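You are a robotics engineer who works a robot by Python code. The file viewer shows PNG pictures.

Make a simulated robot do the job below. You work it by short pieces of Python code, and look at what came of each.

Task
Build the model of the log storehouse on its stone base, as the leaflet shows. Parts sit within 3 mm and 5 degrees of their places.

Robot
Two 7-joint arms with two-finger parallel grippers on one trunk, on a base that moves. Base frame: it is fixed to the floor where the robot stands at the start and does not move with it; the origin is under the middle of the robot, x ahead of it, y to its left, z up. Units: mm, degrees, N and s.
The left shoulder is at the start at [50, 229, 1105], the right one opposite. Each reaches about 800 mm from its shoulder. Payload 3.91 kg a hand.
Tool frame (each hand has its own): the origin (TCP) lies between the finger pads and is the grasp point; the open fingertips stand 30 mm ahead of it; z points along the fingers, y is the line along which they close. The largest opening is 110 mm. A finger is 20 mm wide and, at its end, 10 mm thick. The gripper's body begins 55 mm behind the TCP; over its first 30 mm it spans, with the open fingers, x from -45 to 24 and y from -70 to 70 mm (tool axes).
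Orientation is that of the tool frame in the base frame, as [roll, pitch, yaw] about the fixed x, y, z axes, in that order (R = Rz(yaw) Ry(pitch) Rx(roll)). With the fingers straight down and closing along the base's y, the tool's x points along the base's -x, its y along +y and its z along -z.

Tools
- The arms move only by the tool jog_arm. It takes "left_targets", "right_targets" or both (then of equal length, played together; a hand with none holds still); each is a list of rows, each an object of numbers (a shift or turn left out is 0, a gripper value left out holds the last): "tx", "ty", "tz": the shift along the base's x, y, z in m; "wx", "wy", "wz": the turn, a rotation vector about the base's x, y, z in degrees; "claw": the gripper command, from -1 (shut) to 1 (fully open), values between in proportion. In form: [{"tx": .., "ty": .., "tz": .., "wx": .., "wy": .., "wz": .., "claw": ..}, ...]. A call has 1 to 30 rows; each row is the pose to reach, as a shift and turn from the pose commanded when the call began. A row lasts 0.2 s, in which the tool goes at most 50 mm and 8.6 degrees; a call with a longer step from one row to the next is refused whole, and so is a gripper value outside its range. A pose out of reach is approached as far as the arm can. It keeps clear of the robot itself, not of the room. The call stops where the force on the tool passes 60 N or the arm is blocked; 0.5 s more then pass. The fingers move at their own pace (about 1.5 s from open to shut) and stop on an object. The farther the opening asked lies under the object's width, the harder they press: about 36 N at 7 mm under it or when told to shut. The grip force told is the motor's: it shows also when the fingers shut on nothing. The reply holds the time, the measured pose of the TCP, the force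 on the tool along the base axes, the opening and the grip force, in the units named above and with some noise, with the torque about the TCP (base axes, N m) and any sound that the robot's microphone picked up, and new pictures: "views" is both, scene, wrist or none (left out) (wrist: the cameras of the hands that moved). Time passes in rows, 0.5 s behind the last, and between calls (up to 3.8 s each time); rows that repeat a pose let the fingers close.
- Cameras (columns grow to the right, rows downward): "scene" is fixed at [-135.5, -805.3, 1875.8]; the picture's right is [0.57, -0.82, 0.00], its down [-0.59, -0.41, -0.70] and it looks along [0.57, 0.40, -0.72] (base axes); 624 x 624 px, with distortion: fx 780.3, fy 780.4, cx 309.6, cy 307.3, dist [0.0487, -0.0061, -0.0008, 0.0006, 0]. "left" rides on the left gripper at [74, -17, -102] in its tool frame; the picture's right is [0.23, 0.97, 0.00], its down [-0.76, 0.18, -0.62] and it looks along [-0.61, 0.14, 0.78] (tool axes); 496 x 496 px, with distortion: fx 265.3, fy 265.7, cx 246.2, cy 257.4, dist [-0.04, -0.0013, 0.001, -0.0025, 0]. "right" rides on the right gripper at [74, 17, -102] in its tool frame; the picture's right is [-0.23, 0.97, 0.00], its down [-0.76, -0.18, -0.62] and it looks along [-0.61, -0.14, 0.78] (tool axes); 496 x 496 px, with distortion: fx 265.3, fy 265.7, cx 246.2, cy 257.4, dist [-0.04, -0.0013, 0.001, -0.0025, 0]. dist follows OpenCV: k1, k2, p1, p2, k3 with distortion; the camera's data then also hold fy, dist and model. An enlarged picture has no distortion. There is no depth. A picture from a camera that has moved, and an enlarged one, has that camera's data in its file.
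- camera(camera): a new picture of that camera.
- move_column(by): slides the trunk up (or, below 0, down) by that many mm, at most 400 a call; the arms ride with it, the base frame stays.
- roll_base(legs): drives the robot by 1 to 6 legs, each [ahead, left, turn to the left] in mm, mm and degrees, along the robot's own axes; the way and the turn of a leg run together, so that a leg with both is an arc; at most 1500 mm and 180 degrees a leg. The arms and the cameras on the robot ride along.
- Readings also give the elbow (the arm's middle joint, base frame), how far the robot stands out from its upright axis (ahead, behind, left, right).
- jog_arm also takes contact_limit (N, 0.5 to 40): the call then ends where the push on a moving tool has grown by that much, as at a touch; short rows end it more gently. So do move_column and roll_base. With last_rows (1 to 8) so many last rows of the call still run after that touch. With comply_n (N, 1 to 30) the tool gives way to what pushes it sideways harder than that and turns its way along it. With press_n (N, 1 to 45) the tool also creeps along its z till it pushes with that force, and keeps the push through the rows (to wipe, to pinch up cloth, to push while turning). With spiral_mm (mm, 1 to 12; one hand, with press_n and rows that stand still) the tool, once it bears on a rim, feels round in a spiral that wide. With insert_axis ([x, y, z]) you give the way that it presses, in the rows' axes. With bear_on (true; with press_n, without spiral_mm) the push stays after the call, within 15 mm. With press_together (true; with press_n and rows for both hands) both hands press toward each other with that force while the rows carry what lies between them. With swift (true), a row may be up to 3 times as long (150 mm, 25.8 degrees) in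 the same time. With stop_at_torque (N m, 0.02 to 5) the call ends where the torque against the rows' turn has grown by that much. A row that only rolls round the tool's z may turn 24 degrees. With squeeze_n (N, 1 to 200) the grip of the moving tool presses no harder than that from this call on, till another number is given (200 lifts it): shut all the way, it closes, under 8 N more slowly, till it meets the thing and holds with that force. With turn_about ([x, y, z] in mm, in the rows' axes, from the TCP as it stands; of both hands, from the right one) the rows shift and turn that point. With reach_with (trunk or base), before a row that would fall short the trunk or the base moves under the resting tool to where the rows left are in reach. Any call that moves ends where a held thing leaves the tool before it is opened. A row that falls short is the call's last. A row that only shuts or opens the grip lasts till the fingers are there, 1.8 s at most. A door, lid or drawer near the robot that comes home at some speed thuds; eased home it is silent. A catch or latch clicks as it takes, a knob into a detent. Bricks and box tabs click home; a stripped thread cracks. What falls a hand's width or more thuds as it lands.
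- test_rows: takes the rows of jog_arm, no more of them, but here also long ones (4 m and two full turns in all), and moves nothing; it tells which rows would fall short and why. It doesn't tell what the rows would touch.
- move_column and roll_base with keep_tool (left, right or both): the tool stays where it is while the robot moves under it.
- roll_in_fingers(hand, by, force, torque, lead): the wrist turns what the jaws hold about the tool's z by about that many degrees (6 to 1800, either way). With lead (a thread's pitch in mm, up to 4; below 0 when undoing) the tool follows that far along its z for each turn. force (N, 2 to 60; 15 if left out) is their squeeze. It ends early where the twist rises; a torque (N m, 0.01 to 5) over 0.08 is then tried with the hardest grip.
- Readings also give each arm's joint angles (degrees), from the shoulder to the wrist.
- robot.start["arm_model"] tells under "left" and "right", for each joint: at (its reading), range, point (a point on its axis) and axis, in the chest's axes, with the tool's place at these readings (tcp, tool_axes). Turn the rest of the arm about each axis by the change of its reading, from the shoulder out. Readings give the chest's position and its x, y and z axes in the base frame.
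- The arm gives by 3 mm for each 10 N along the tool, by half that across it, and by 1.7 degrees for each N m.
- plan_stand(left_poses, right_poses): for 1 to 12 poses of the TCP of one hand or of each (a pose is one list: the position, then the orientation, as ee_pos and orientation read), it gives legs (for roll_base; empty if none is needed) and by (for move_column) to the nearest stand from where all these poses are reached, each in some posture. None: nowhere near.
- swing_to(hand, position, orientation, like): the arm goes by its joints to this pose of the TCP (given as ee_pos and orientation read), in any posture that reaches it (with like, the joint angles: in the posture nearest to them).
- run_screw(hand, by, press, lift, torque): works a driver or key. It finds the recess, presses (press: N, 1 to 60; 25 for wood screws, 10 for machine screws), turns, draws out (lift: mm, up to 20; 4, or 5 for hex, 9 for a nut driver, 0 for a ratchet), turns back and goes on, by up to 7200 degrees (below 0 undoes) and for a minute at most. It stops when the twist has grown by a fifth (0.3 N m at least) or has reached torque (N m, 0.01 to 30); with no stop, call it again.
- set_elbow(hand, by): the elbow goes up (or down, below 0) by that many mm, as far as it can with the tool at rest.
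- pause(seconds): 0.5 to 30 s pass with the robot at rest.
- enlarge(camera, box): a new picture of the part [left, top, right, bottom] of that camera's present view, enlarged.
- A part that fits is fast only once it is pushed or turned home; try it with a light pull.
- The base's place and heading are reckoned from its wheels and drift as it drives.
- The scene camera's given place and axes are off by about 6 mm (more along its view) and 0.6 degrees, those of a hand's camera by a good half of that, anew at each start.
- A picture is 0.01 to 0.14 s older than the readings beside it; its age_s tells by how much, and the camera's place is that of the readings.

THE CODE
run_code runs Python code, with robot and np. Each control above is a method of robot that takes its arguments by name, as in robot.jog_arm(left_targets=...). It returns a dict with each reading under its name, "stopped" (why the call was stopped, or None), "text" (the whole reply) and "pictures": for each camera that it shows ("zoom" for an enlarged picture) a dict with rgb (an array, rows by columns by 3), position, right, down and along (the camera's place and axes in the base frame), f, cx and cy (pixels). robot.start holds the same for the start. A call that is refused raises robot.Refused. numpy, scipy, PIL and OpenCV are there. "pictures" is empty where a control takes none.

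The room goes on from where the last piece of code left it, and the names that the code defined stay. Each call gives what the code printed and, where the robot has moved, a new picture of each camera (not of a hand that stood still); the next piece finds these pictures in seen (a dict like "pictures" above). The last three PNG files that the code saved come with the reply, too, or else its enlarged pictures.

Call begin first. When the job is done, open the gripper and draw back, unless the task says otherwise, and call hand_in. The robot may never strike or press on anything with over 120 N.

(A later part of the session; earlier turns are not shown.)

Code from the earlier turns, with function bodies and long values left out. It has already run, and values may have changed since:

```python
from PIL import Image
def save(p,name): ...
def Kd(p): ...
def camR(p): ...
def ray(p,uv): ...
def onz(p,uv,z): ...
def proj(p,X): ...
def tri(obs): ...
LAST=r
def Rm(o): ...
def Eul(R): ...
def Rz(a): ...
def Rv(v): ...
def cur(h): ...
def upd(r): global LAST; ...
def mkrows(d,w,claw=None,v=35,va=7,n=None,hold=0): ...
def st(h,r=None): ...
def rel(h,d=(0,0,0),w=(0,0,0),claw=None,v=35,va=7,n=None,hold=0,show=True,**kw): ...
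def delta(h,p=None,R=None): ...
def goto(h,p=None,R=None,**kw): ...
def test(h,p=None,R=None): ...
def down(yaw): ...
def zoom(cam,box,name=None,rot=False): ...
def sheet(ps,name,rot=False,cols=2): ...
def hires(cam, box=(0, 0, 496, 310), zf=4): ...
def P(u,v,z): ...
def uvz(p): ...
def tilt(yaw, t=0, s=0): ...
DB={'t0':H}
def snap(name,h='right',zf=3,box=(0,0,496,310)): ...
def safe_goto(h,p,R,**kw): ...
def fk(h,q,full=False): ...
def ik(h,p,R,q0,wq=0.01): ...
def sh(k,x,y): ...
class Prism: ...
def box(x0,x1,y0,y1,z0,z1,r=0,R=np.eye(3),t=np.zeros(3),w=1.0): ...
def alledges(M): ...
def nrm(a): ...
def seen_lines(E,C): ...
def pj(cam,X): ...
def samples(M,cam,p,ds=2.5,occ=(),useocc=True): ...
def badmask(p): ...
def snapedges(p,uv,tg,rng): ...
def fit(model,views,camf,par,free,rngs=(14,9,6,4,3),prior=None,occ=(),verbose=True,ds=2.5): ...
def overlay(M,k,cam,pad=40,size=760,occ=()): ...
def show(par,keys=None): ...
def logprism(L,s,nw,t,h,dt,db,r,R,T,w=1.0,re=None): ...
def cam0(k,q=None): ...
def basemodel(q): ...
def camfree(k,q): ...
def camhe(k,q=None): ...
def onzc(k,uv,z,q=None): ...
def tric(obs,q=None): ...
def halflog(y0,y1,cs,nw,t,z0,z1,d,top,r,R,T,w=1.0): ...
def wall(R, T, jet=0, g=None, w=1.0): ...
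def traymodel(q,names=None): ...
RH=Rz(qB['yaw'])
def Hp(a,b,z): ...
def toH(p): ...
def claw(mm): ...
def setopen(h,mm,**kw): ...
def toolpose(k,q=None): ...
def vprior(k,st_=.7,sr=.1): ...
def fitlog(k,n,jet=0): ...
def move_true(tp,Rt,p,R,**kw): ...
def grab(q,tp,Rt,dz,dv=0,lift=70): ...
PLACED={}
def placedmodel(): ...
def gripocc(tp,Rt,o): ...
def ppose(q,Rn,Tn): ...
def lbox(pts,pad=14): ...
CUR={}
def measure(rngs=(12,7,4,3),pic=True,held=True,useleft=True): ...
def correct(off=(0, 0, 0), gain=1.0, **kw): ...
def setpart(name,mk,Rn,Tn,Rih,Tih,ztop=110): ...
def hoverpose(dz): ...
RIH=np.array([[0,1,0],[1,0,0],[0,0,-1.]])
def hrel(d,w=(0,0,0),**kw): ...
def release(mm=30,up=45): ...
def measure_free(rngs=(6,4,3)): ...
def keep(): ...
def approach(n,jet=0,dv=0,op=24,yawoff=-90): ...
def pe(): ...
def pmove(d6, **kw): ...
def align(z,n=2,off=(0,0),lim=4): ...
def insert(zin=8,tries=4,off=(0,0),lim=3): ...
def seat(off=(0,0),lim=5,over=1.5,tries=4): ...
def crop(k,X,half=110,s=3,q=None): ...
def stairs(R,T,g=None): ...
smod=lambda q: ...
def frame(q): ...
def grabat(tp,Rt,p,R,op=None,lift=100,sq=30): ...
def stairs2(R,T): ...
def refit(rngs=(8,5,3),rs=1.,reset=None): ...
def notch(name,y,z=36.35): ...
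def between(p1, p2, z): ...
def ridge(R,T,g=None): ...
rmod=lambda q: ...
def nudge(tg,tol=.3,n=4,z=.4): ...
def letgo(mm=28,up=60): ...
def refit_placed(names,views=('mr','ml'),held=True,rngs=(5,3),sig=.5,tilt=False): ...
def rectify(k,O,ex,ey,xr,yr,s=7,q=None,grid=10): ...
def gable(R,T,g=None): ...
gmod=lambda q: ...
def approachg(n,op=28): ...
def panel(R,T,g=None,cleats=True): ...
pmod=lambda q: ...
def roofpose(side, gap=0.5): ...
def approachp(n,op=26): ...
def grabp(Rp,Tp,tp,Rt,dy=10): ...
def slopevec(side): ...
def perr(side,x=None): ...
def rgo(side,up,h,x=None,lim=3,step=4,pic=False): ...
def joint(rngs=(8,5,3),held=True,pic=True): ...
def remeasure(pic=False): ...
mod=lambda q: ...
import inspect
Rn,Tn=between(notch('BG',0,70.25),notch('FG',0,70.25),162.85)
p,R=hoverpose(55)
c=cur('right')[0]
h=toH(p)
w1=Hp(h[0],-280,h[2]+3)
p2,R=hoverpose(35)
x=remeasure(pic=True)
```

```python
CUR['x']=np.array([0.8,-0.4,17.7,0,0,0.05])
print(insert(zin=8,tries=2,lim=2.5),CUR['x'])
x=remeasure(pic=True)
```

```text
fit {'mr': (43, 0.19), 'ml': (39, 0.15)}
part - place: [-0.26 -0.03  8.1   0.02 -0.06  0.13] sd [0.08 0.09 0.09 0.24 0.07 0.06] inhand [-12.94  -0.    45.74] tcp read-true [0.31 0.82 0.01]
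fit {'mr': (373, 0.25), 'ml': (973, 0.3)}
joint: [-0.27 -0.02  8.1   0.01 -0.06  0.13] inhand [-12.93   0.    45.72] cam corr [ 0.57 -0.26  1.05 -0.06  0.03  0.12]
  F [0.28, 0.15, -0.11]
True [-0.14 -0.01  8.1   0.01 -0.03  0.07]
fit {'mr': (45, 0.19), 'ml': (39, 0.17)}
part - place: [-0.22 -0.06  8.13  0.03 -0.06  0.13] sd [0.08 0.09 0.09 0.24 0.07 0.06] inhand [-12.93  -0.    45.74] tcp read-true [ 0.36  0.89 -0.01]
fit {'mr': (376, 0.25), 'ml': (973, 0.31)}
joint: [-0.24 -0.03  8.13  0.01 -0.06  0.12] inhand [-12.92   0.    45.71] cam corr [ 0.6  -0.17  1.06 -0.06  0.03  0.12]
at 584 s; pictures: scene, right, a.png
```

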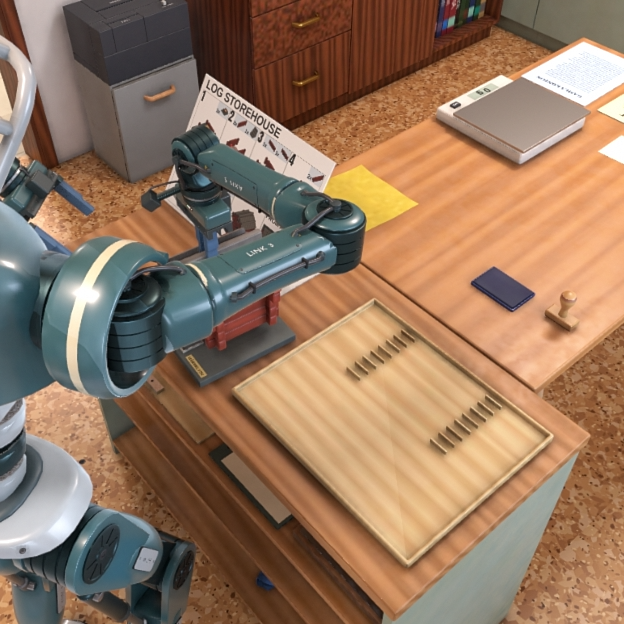

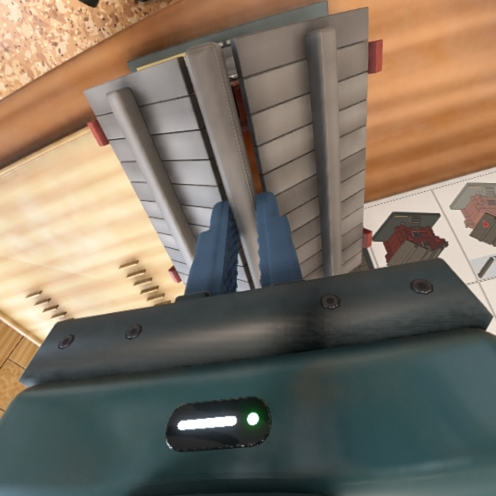

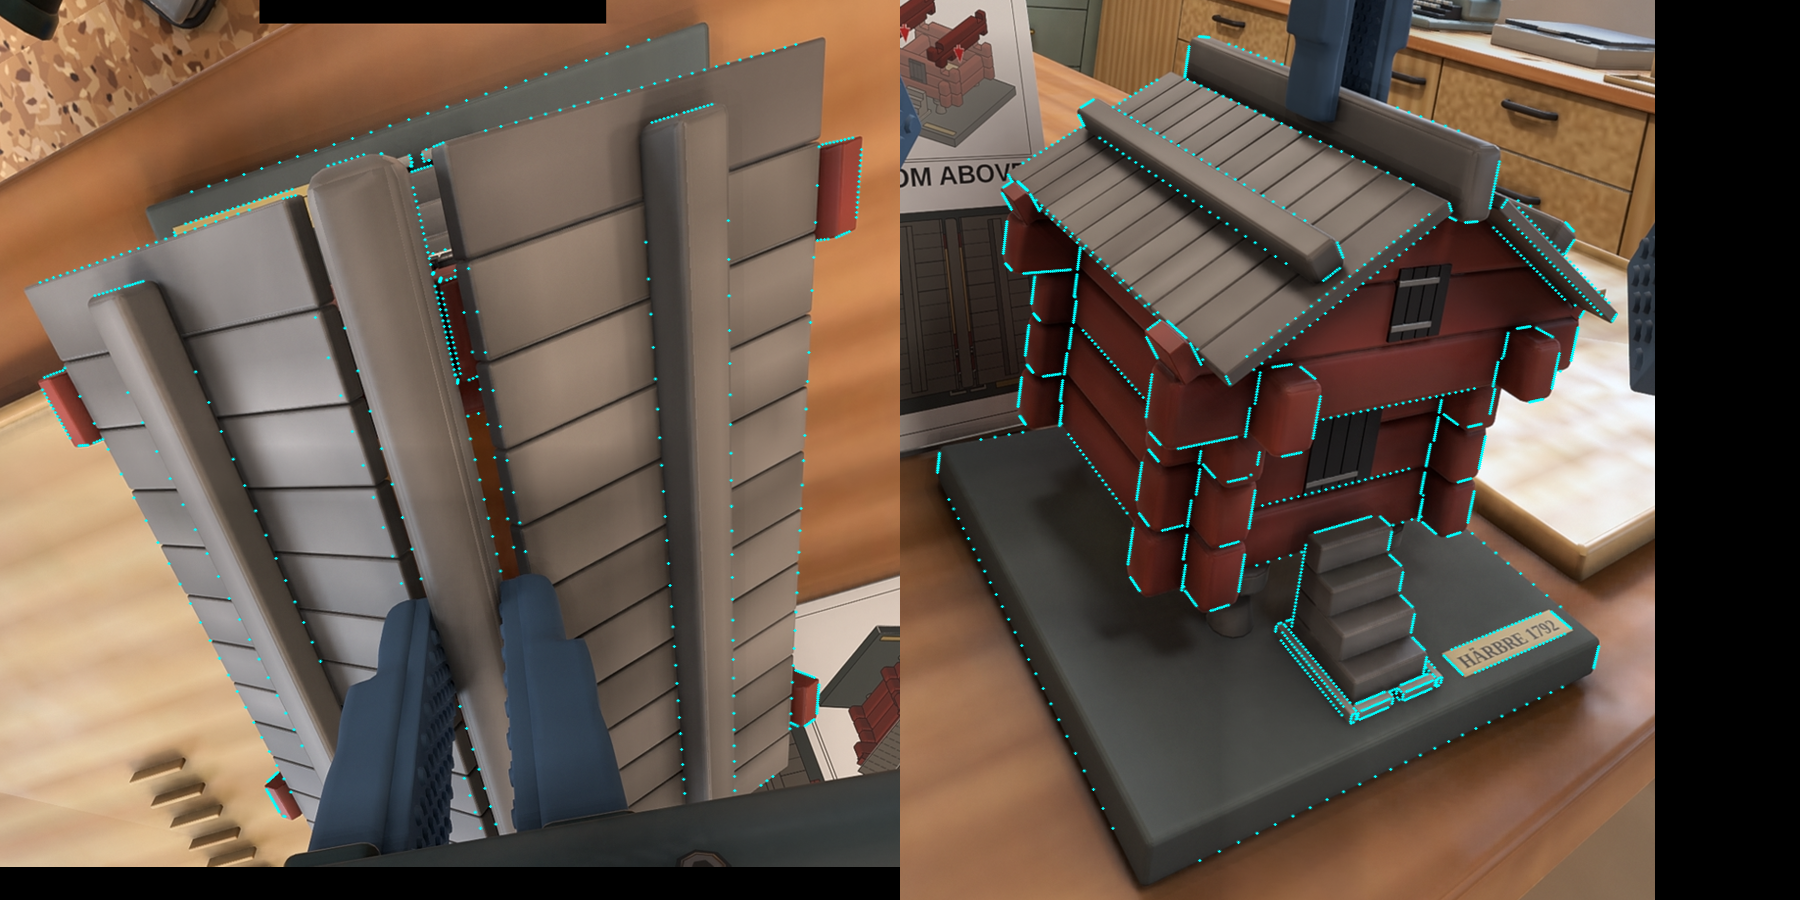

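```python
r=pmove([0,0,-5.3,0,0,0],n=6,contact_limit=2.0)
x=remeasure(pic=True);print(RH.T@np.array(LAST['right_mean force']),'tip z',toH(CUR['tp'])[2]-30.5)
```

```text
right t 585.6 pos [617.0, -85.1, 978.4] ori [179.9, 0.1, 159.2] F [0.0, -1.1, 0.3] T [0.03, -0.01, -0.02] open 12.6 grip 28.2 stopped None
fit {'mr': (45, 0.11), 'ml': (38, 0.16)}
part - place: [ 0.43 -0.37  2.34 -0.05 -0.09  0.12] sd [0.13 0.09 0.09 0.24 0.07 0.06] inhand [-12.81   0.02  45.59] tcp read-true [-0.61  0.02  1.03]
fit {'mr': (384, 0.25), 'ml': (967, 0.31)}
joint: [ 0.49 -0.42  2.31  0.   -0.1   0.12] inhand [-12.88   0.02  45.67] cam corr [ 0.39  1.06 -0.22 -0.09 -0.04  0.04]
[ 0.14  0.19 -0.16] tip z 180.27780420964572
at 586 s; pictures: scene, right, a.png
```

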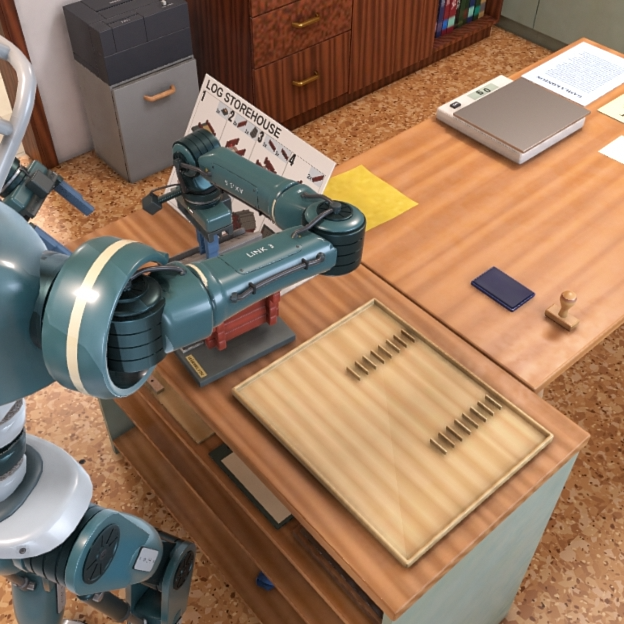

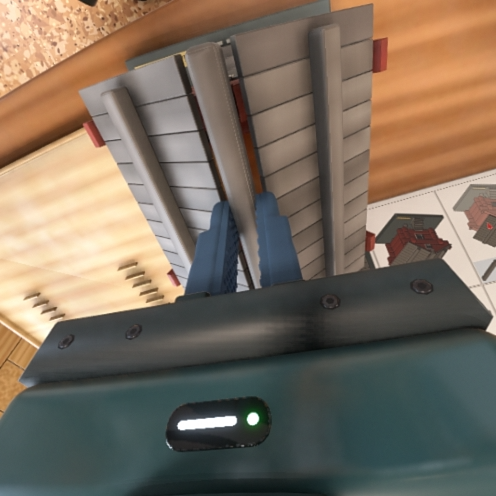

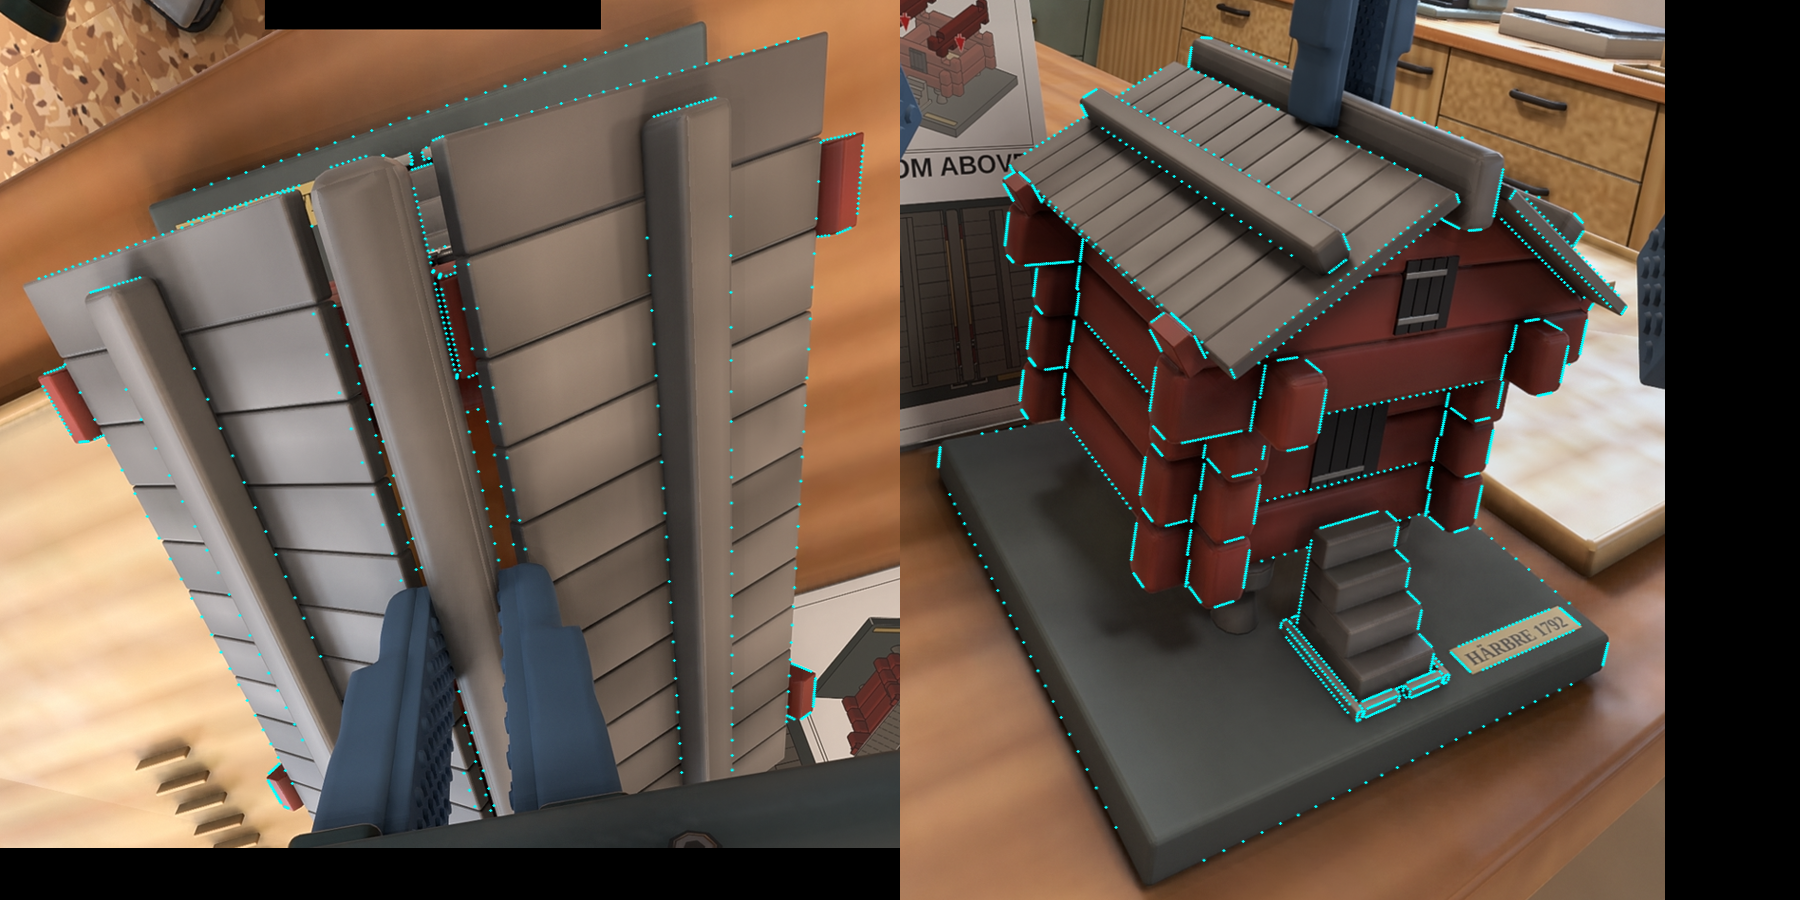

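```python
setopen('right',20)
r=rel('right',(0,0,60),v=8,contact_limit=4)
measure(rngs=(7,4,3),held=False);joint(held=False);keep()
```

```text
right t 587.1 pos [617.0, -85.0, 978.4] ori [180.0, 0.1, 159.3] F [-0.2, 1.0, -1.4] T [-0.01, -0.03, 0.0] open 19.7 grip 0.1 stopped None
right t 589.9 pos [616.6, -85.5, 1037.9] ori [180.0, 0.1, 159.3] F [0.4, -0.5, 0.3] T [-0.01, -0.01, 0.03] open 19.7 grip 0.1 stopped None
fit {'mr': (59, 0.09), 'ml': (47, 0.63)}
part - place: [ 0.37 -0.39  1.19 -0.25 -0.85  0.18] sd [0.09 0.08 0.15 0.27 0.12 0.06] inhand [-12.88   0.02  45.67] tcp read-true [ 0.14 -0.37  0.45]
fit {'mr': (486, 0.31), 'ml': (983, 0.29)}
joint: [ 0.09 -0.45  0.14 -0.14 -0.03  0.11] inhand [-12.88   0.02  45.67] cam corr [ 0.99  0.46  0.52  0.04  0.04 -0.05]
at 591 s; pictures: scene, right, a.png
```

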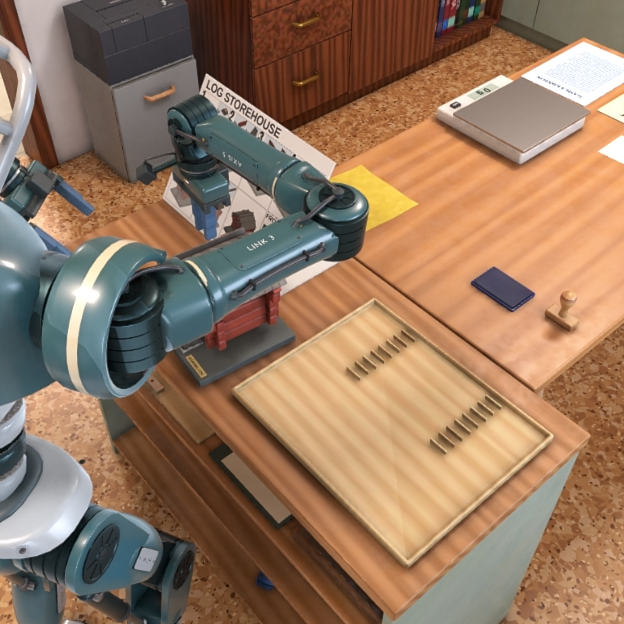

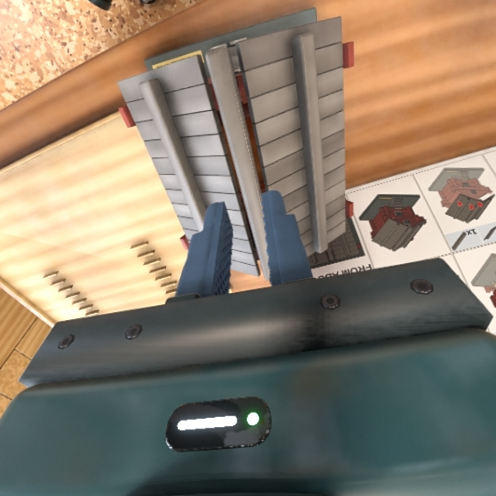

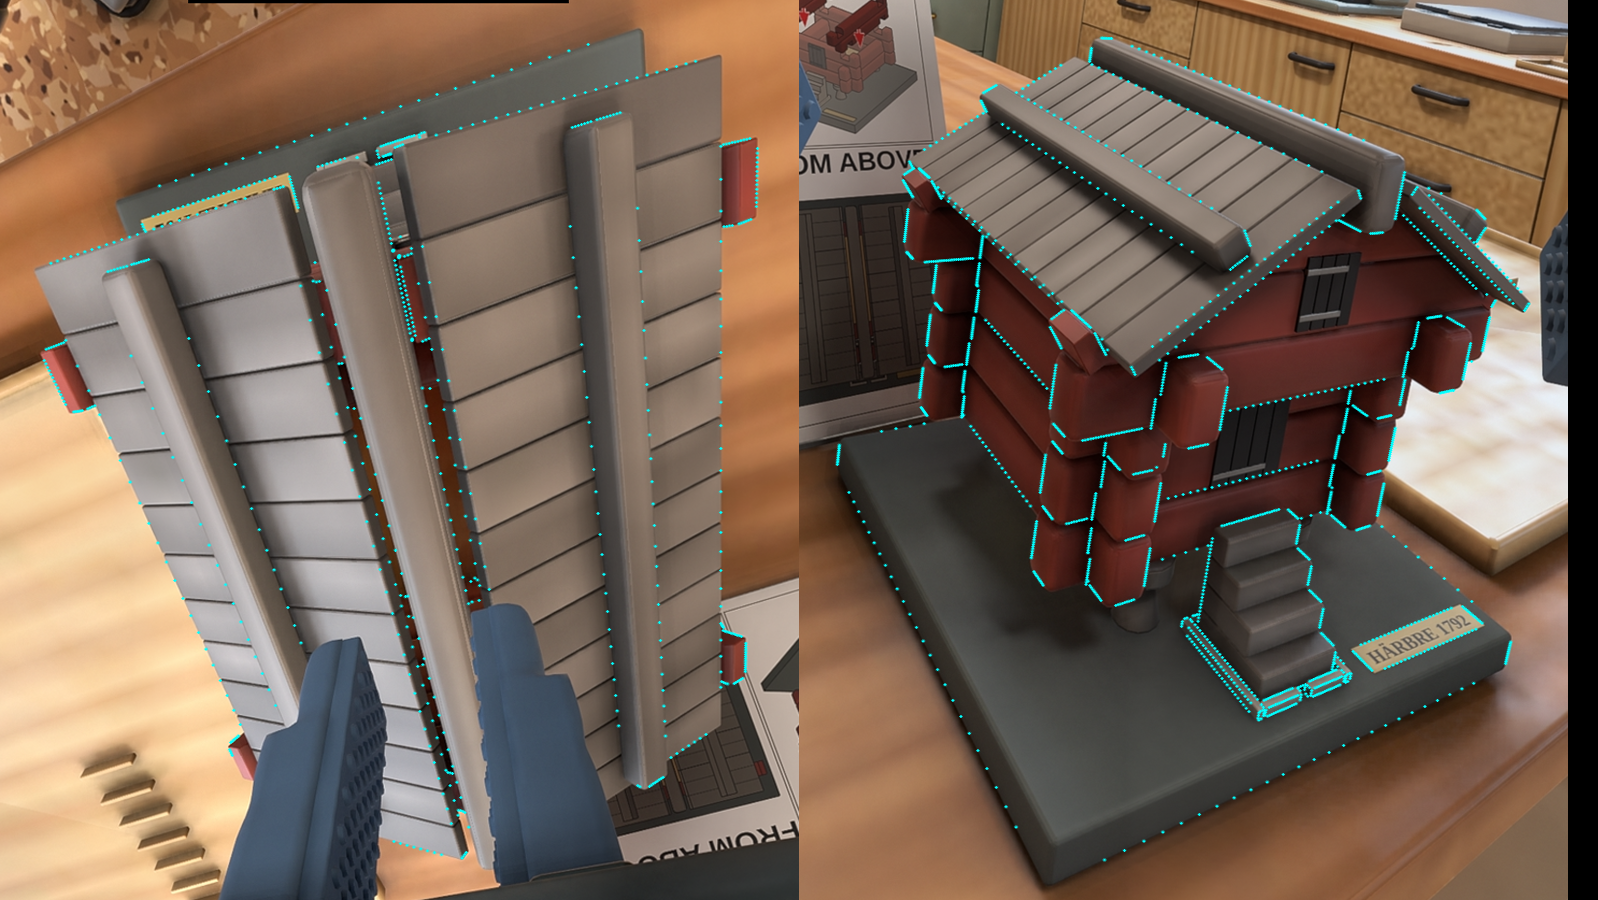

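```python
rel('right',(0,0,40),v=20,show=False)
pR=Hp(-110,-270,270);RR=tilt(-20.66+62,42)
print(Eul(cur('left')[1]),toH(cur('left')[0]))
w=Hp(-60,-260,320)
print(test('right',w,None))
goto('right',w,None,v=25)
setopen('right',100)
for n,(mk,R_,T_) in PLACED.items(): print(n,toH(T_),Eul(RH.T@R_))
```

```text
[179.7  42.  117.7] [-211.4   164.55  231.56]
every row is in reach
right t 594.3 pos [493.7, -315.7, 1081.9] ori [179.9, 0.3, 159.3] F [0.3, 0.6, 0.8] T [0.01, 0.01, -0.02] open 19.7 grip 0.1 stopped None
right t 595.8 pos [493.6, -315.7, 1081.9] ori [180.0, 0.3, 159.3] F [-0.4, -0.1, 0.0] T [0.0, -0.02, 0.01] open 99.8 grip 0.0 stopped None
S1R [  0.4  -55.98  25.62] [-0.    0.27 90.  ]
S1L [ 0.38 54.63 25.86] [ 0.09  0.16 90.03]
ST [-88.57   0.02   0.19] [ -0.14  -0.15 -89.9 ]
BW [55.55 -0.69 49.7 ] [ 0.    0.   -0.17]
FW [-54.69  -0.2   49.94] [-0.06 -0.08 -0.36]
S2R [ -0.09 -55.67  73.84] [-0.02  0.26 89.45]
S2L [ 0.83 54.55 73.63] [-0.05 -0.2  89.42]
BG [55.01 -0.39 97.81] [ 0.06  0.   -0.2 ]
FG [-79.8    1.    97.77] [-0.05  0.18 -0.16]
RP [-12.12 -47.06 151.44] [ -0.02 -33.22  89.43]
LP [-11.92  47.58 151.16] [-0.01 33.14 89.47]
RB [-12.19  -0.15 162.99] [-0.03  0.14 89.46]
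at 596 s; pictures: scene, right
```

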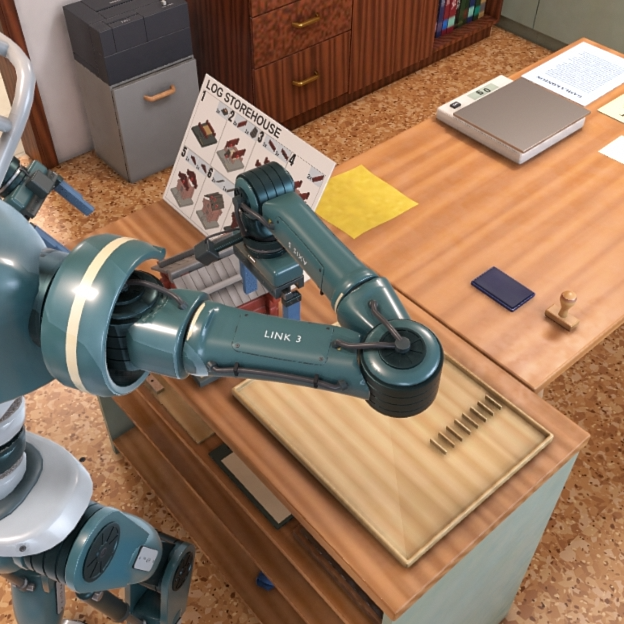

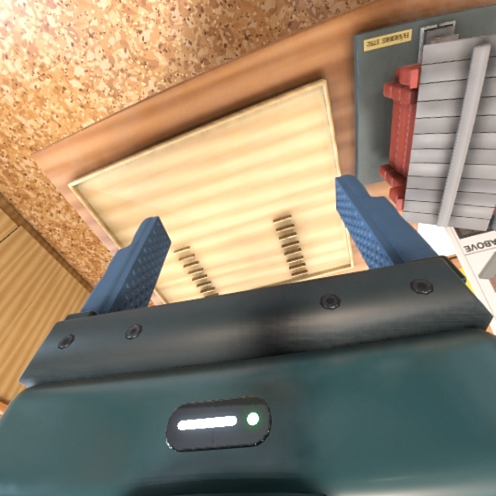

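```python
pR=Hp(-190,-200,250);RR=tilt(12,36)
t=test('right',pR,RR);print(t)
if 'every row is in reach' in str(t):
    goto('right',pR,RR,v=25,va=5,hold=1)
    upd(robot.pause(seconds=0.8))
    DB['mr']=hires('right',(0,0,496,310),3)
    DB['ml']=hires('left',(0,0,496,310),3)
    sheet([Image.fromarray(DB['mr']['rgb']).rotate(180).resize((1400,880)),],'a.png')
    sheet([Image.fromarray(DB['ml']['rgb']).rotate(180).resize((1400,880)),],'b.png')
```

```text
right hand would fall short: row 1, 2, 3, 4, 5, 6, 7 (row 1: joint 4 at its end (1 is at the shoulder); short by 13.0 mm and 4.0 degrees; the last pose is in reach with the trunk moved by -300.0 mm; with reach_with the robot looks for a place from which the rows are in reach)
at 596 s; pictures: scene
```

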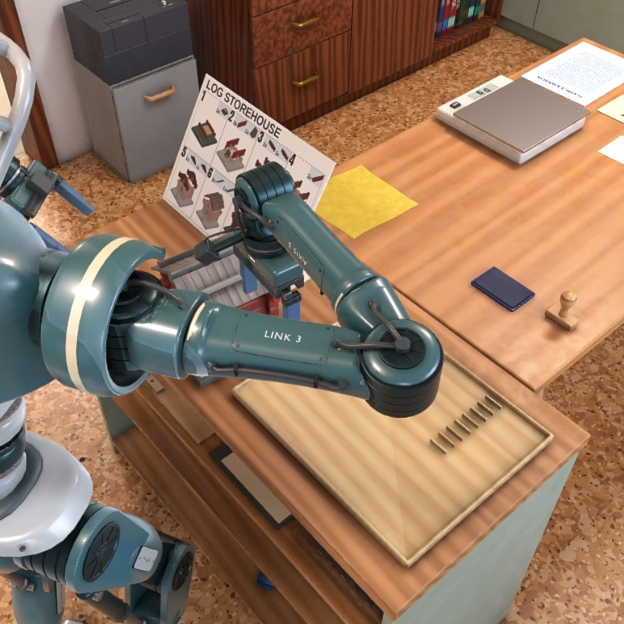

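```python
for p_ in ([480,-600,1060],[430,-640,1060],[400,-680,1060]):
    print(p_,test('right',p_,down(-70)))
p_=[430,-640,1060]
if 'every row is in reach' in str(test('right',p_,down(-70))):
    goto('right',p_,down(-70),v=30,va=6,hold=1)
upd(robot.pause(seconds=1))
z=robot.enlarge(camera='scene',box=[130,180,330,400])['pictures']['zoom']
Image.fromarray(z['rgb']).resize((1000,int(1000*z['rgb'].shape[0]/z['rgb'].shape[1]))).save('a.png')
DB['ml']=hires('left',(0,0,496,310),3)
Image.fromarray(DB['ml']['rgb']).rotate(180).save('b.png')
z=robot.enlarge(camera='scene',box=[155,65,345,290])['pictures']['zoom']
Image.fromarray(z['rgb']).resize((1100,int(1100*z['rgb'].shape[0]/z['rgb'].shape[1]))).save('c.png')
```

```text
[480, -600, 1060] every row is in reach
[430, -640, 1060] every row is in reach
[400, -680, 1060] every row is in reach
right t 598.8 pos [428.9, -641.4, 1065.2] ori [179.8, -0.3, 110.1] F [-0.6, 0.2, -0.2] T [-0.04, -0.02, 0.03] open 99.8 grip 0.0 stopped None
at 600 s; pictures: scene, right, a.png, b.png, c.png
```

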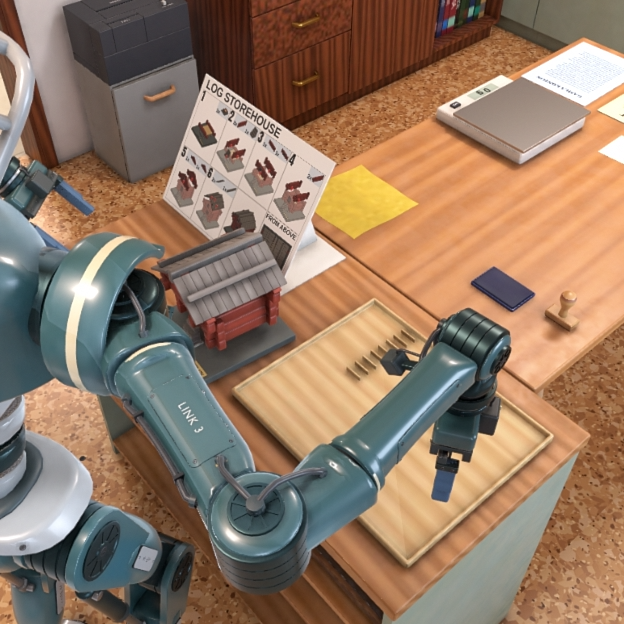

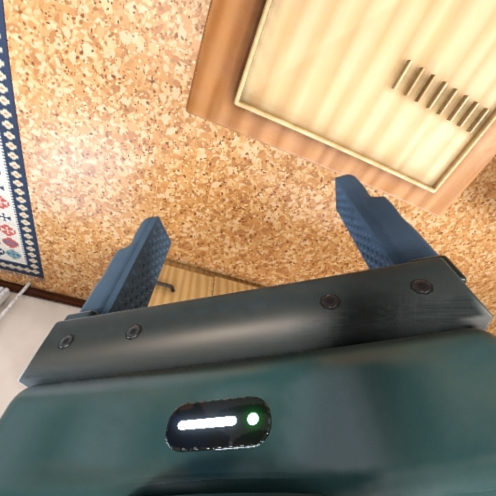

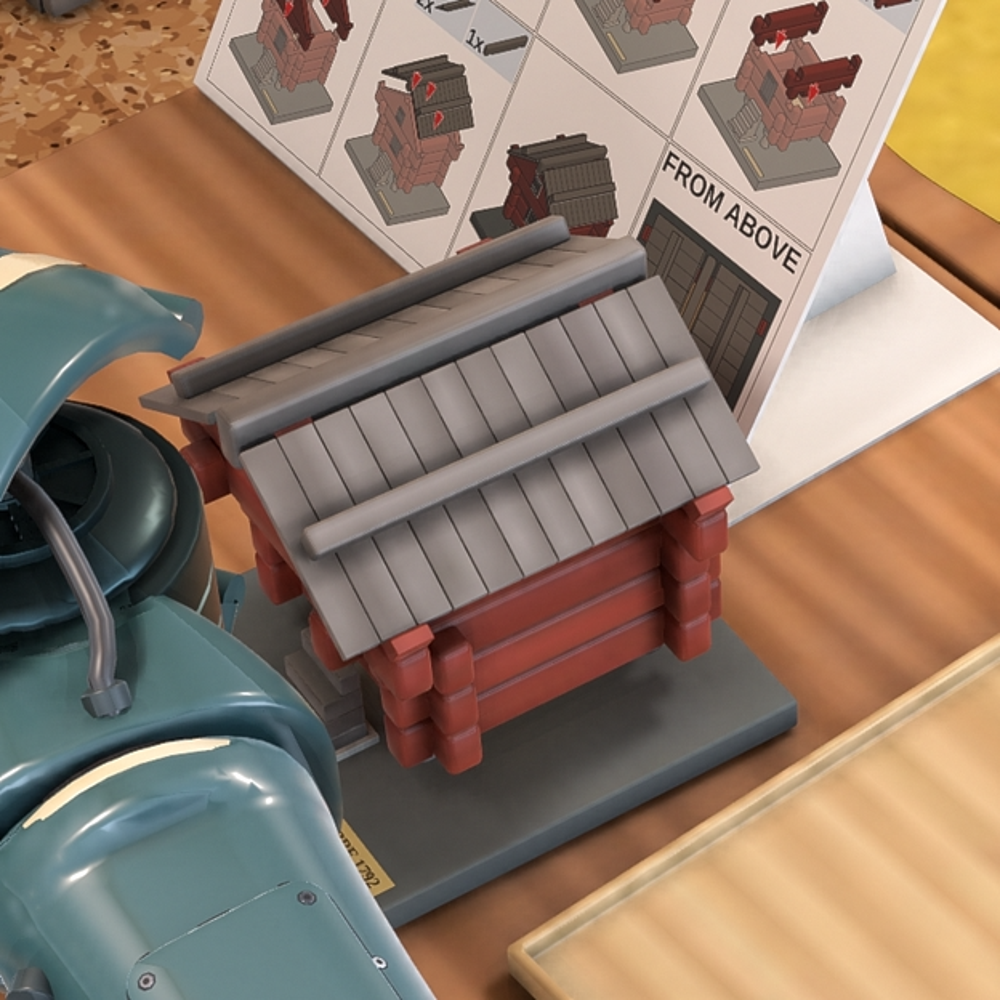

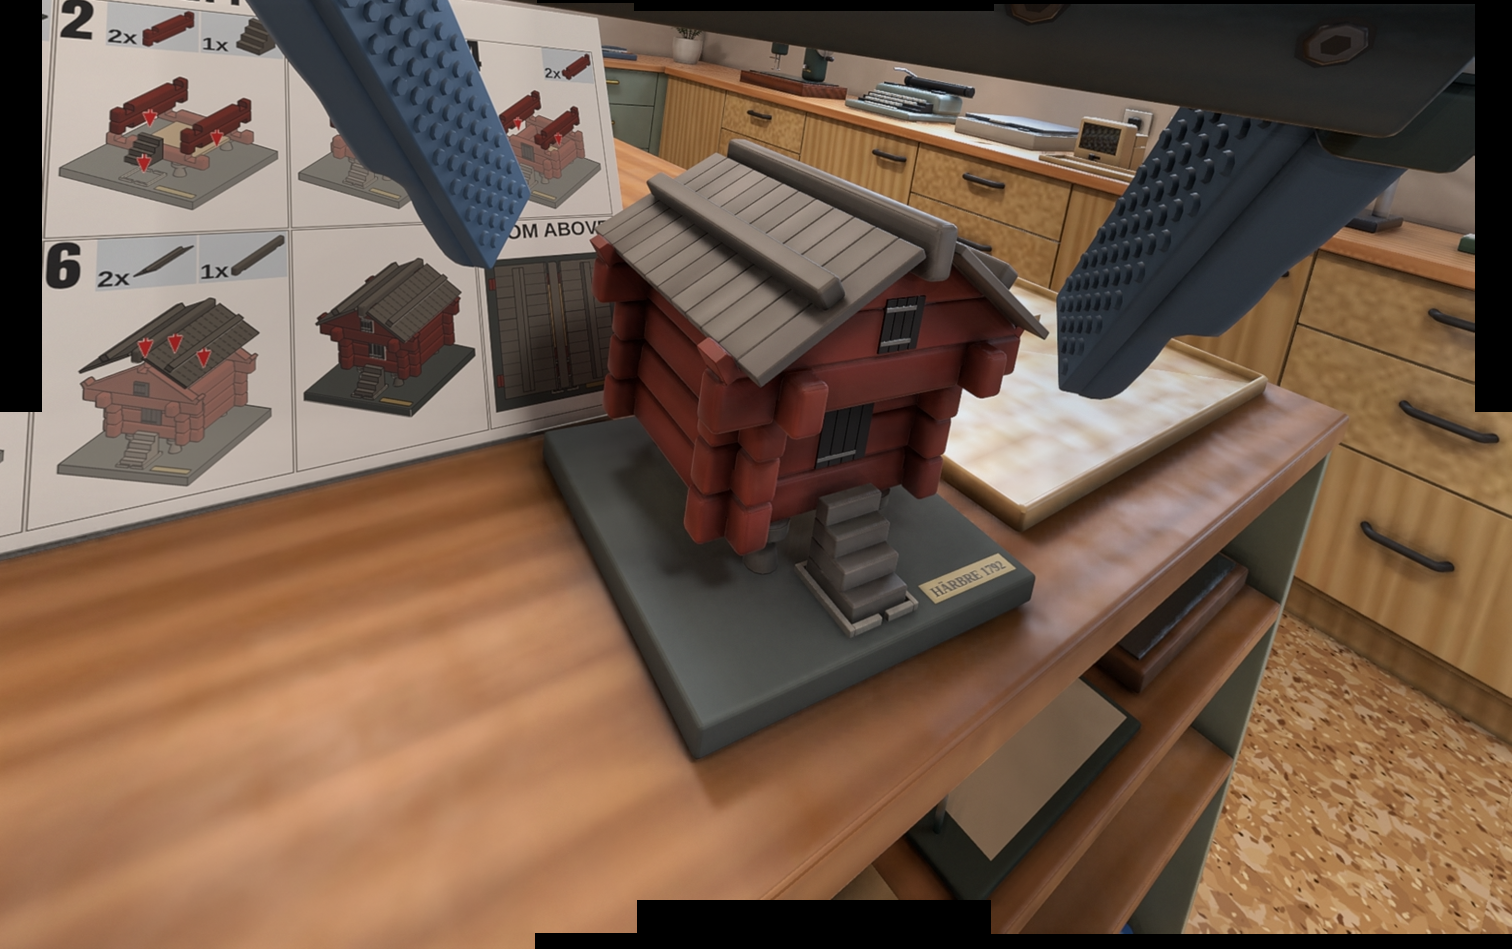

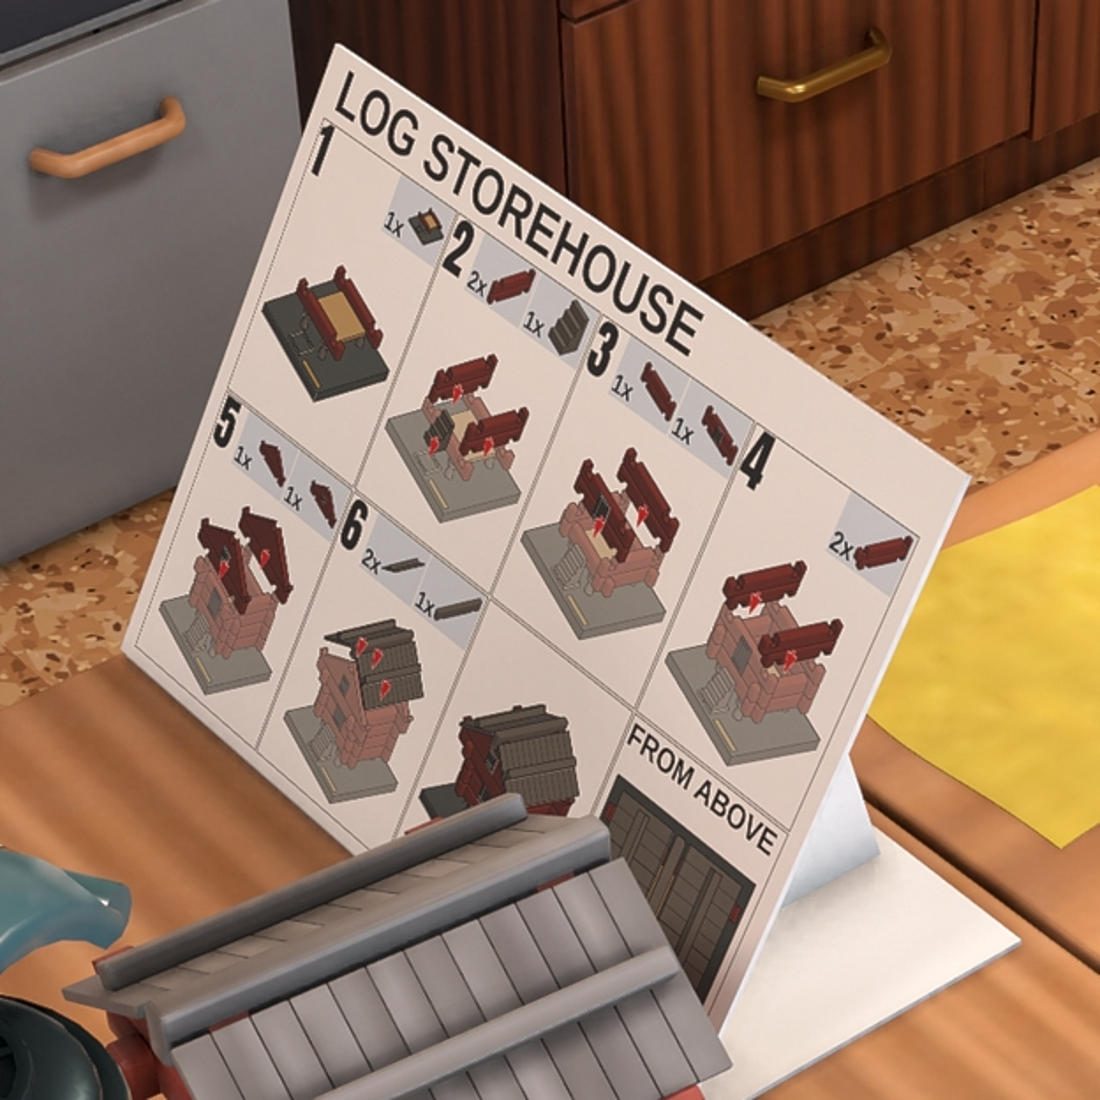

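```python
im=Image.fromarray(hires('left',(270,160,420,250),6)['rgb']).rotate(180);print(im.size);im.resize((1600,int(1600*im.size[1]/im.size[0]))).save('a.png')
old=dict(PLACED)
DB['ml']=hires('left',lbox([Hp(a,b,z) for a in (-120,90) for b in (-100,100) for z in (-16,0)]+[Hp(a,b,200) for a in (-110,90) for b in (-80,80)]),4)
refit_placed(['S1L','ST','FW','S2L','FG','RP','LP','RB','BG'],views=('ml',),held=False,sig=1.0,tilt=True)
PLACED.update(old)
```

```text
(893, 544)
fit {'ml': (983, 0.2)}
S1L moved [-0.33  0.11 -0.   -0.09 -0.15 -0.51] now [ 0.05 54.75 25.77] [-0.41  0.31 90.03]
ST moved [ 0.07 -0.25  0.   -0.25  0.16 -0.1 ] now [-88.5   -0.23  -0.07] [ -0.04   0.01 -89.9 ]
FW moved [-0.47  0.12 -0.1   0.09 -0.02  0.04] now [-55.16  -0.08  50.02] [-0.09 -0.05 -0.46]
S2L moved [-0.02 -0.03  0.08 -0.05 -0.06 -0.04] now [ 0.81 54.53 73.58] [-0.09 -0.15 89.5 ]
FG moved [-0.62  0.49  0.19  0.3   0.13  0.03] now [-80.42   1.49  98.07] [0.07 0.21 0.03]
RP moved [-0.23 -0.09 -0.26 -0.24  0.39  0.03] now [-12.34 -47.15 151.21] [  0.02 -33.62  89.15]
LP moved [-0.42  0.28  0.02  0.    0.01  0.02] now [-12.33  47.86 151.16] [ 0.02 33.13 89.5 ]
RB moved [-0.01  0.04 -0.03 -0.09  0.02  0.  ] now [-12.2   -0.11 162.9 ] [-0.03  0.12 89.43]
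BG moved [ 0.02 -0.27  0.1   0.09 -0.07  0.06] now [55.03 -0.66 97.9 ] [-0.01  0.06 -0.1 ]
at 600 s; pictures: a.png
```

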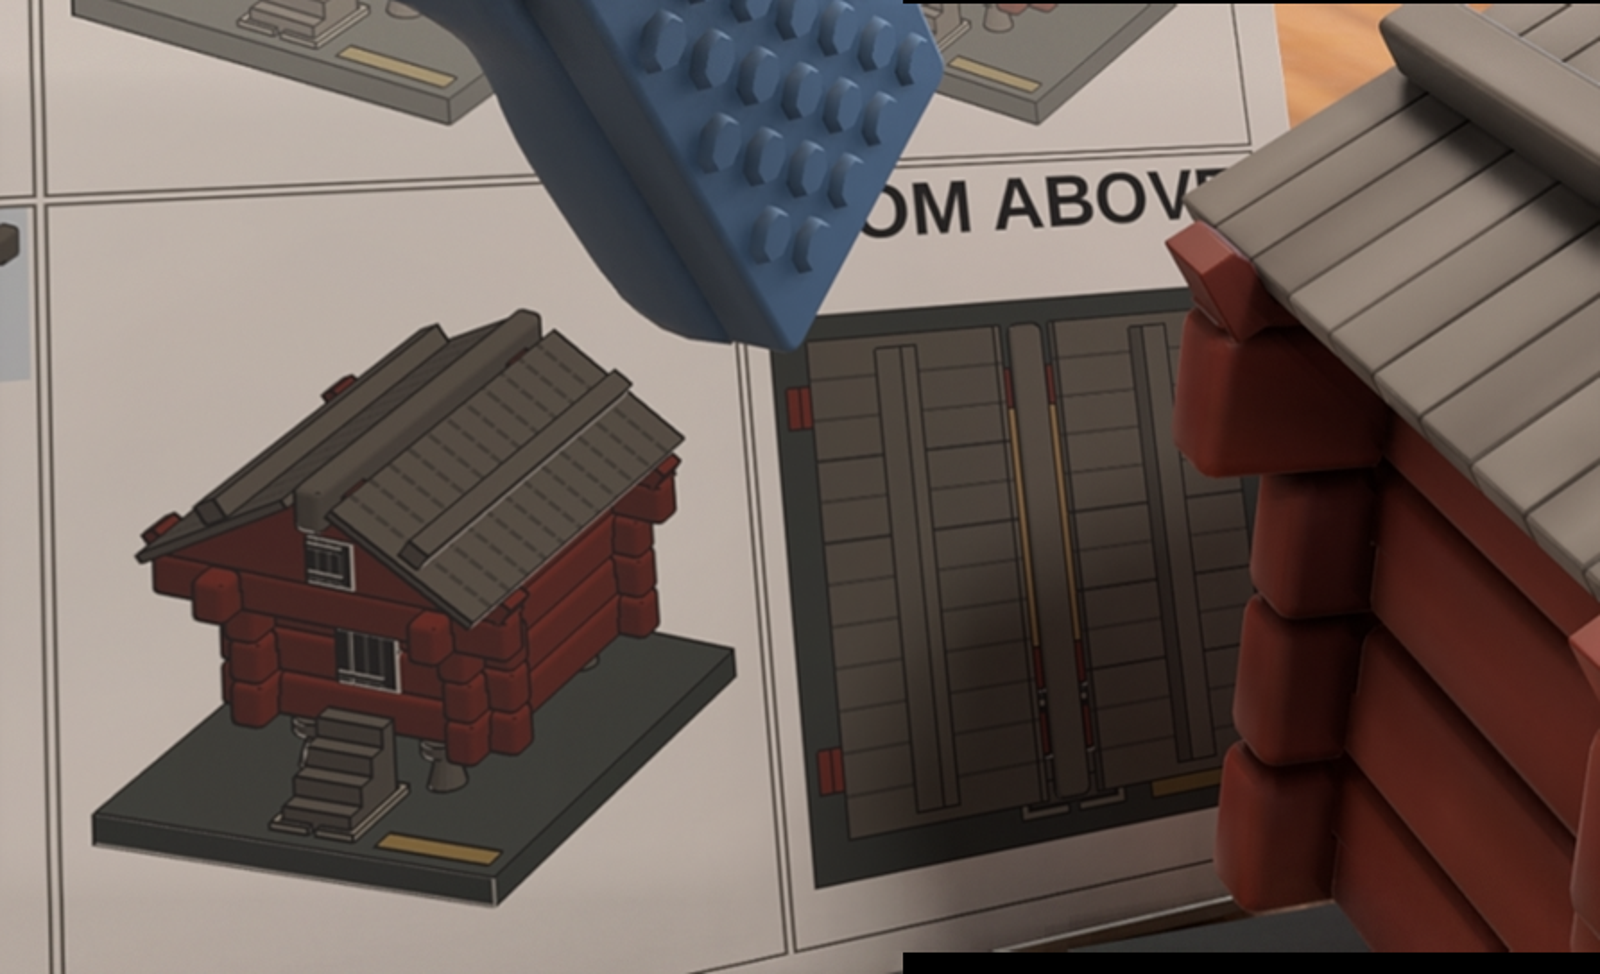

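```python
pl=cur('left')[0]
for d in ([-30,120,50],[0,120,50],[0,80,50]):
    t=test('left',pl+np.array(d),None);print(d,t)
    if 'every row is in reach' in str(t):
        rel('left',d,v=20,hold=1);break
upd(robot.pause(seconds=2))
print(LAST['left_opening'],LAST['right_opening'],toH(cur('left')[0]),toH(cur('right')[0]))
```

```text
[-30, 120, 50] every row is in reach
left t 601.5 pos [470.0, 255.7, 1049.6] ori [179.7, 42.1, 117.6] F [-0.9, -0.5, -0.1] T [0.0, 0.01, 0.02] open 109.9 grip 0.0 stopped None
109.9 99.8 [-282.82  266.95  282.86] [  -5.04 -586.64  298.56]
at 604 s; pictures: scene, left
```

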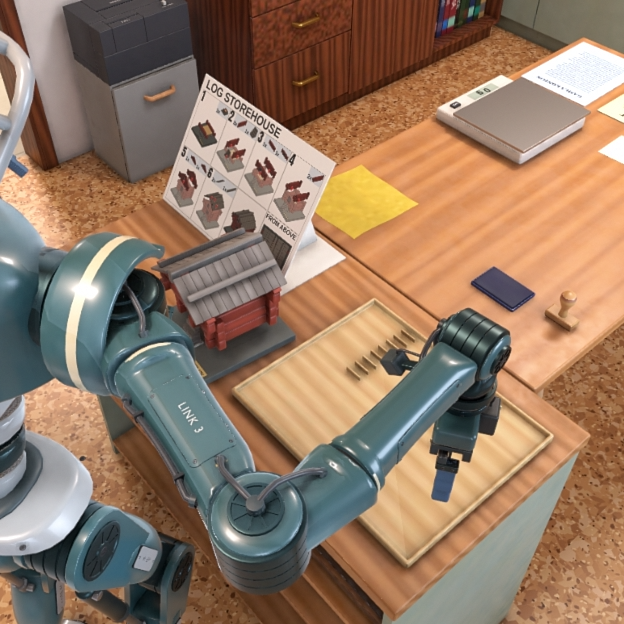

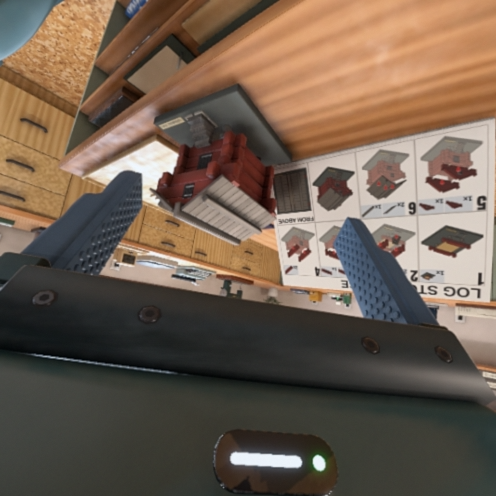

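Request:
hand_in()

```text
Handed in.
```

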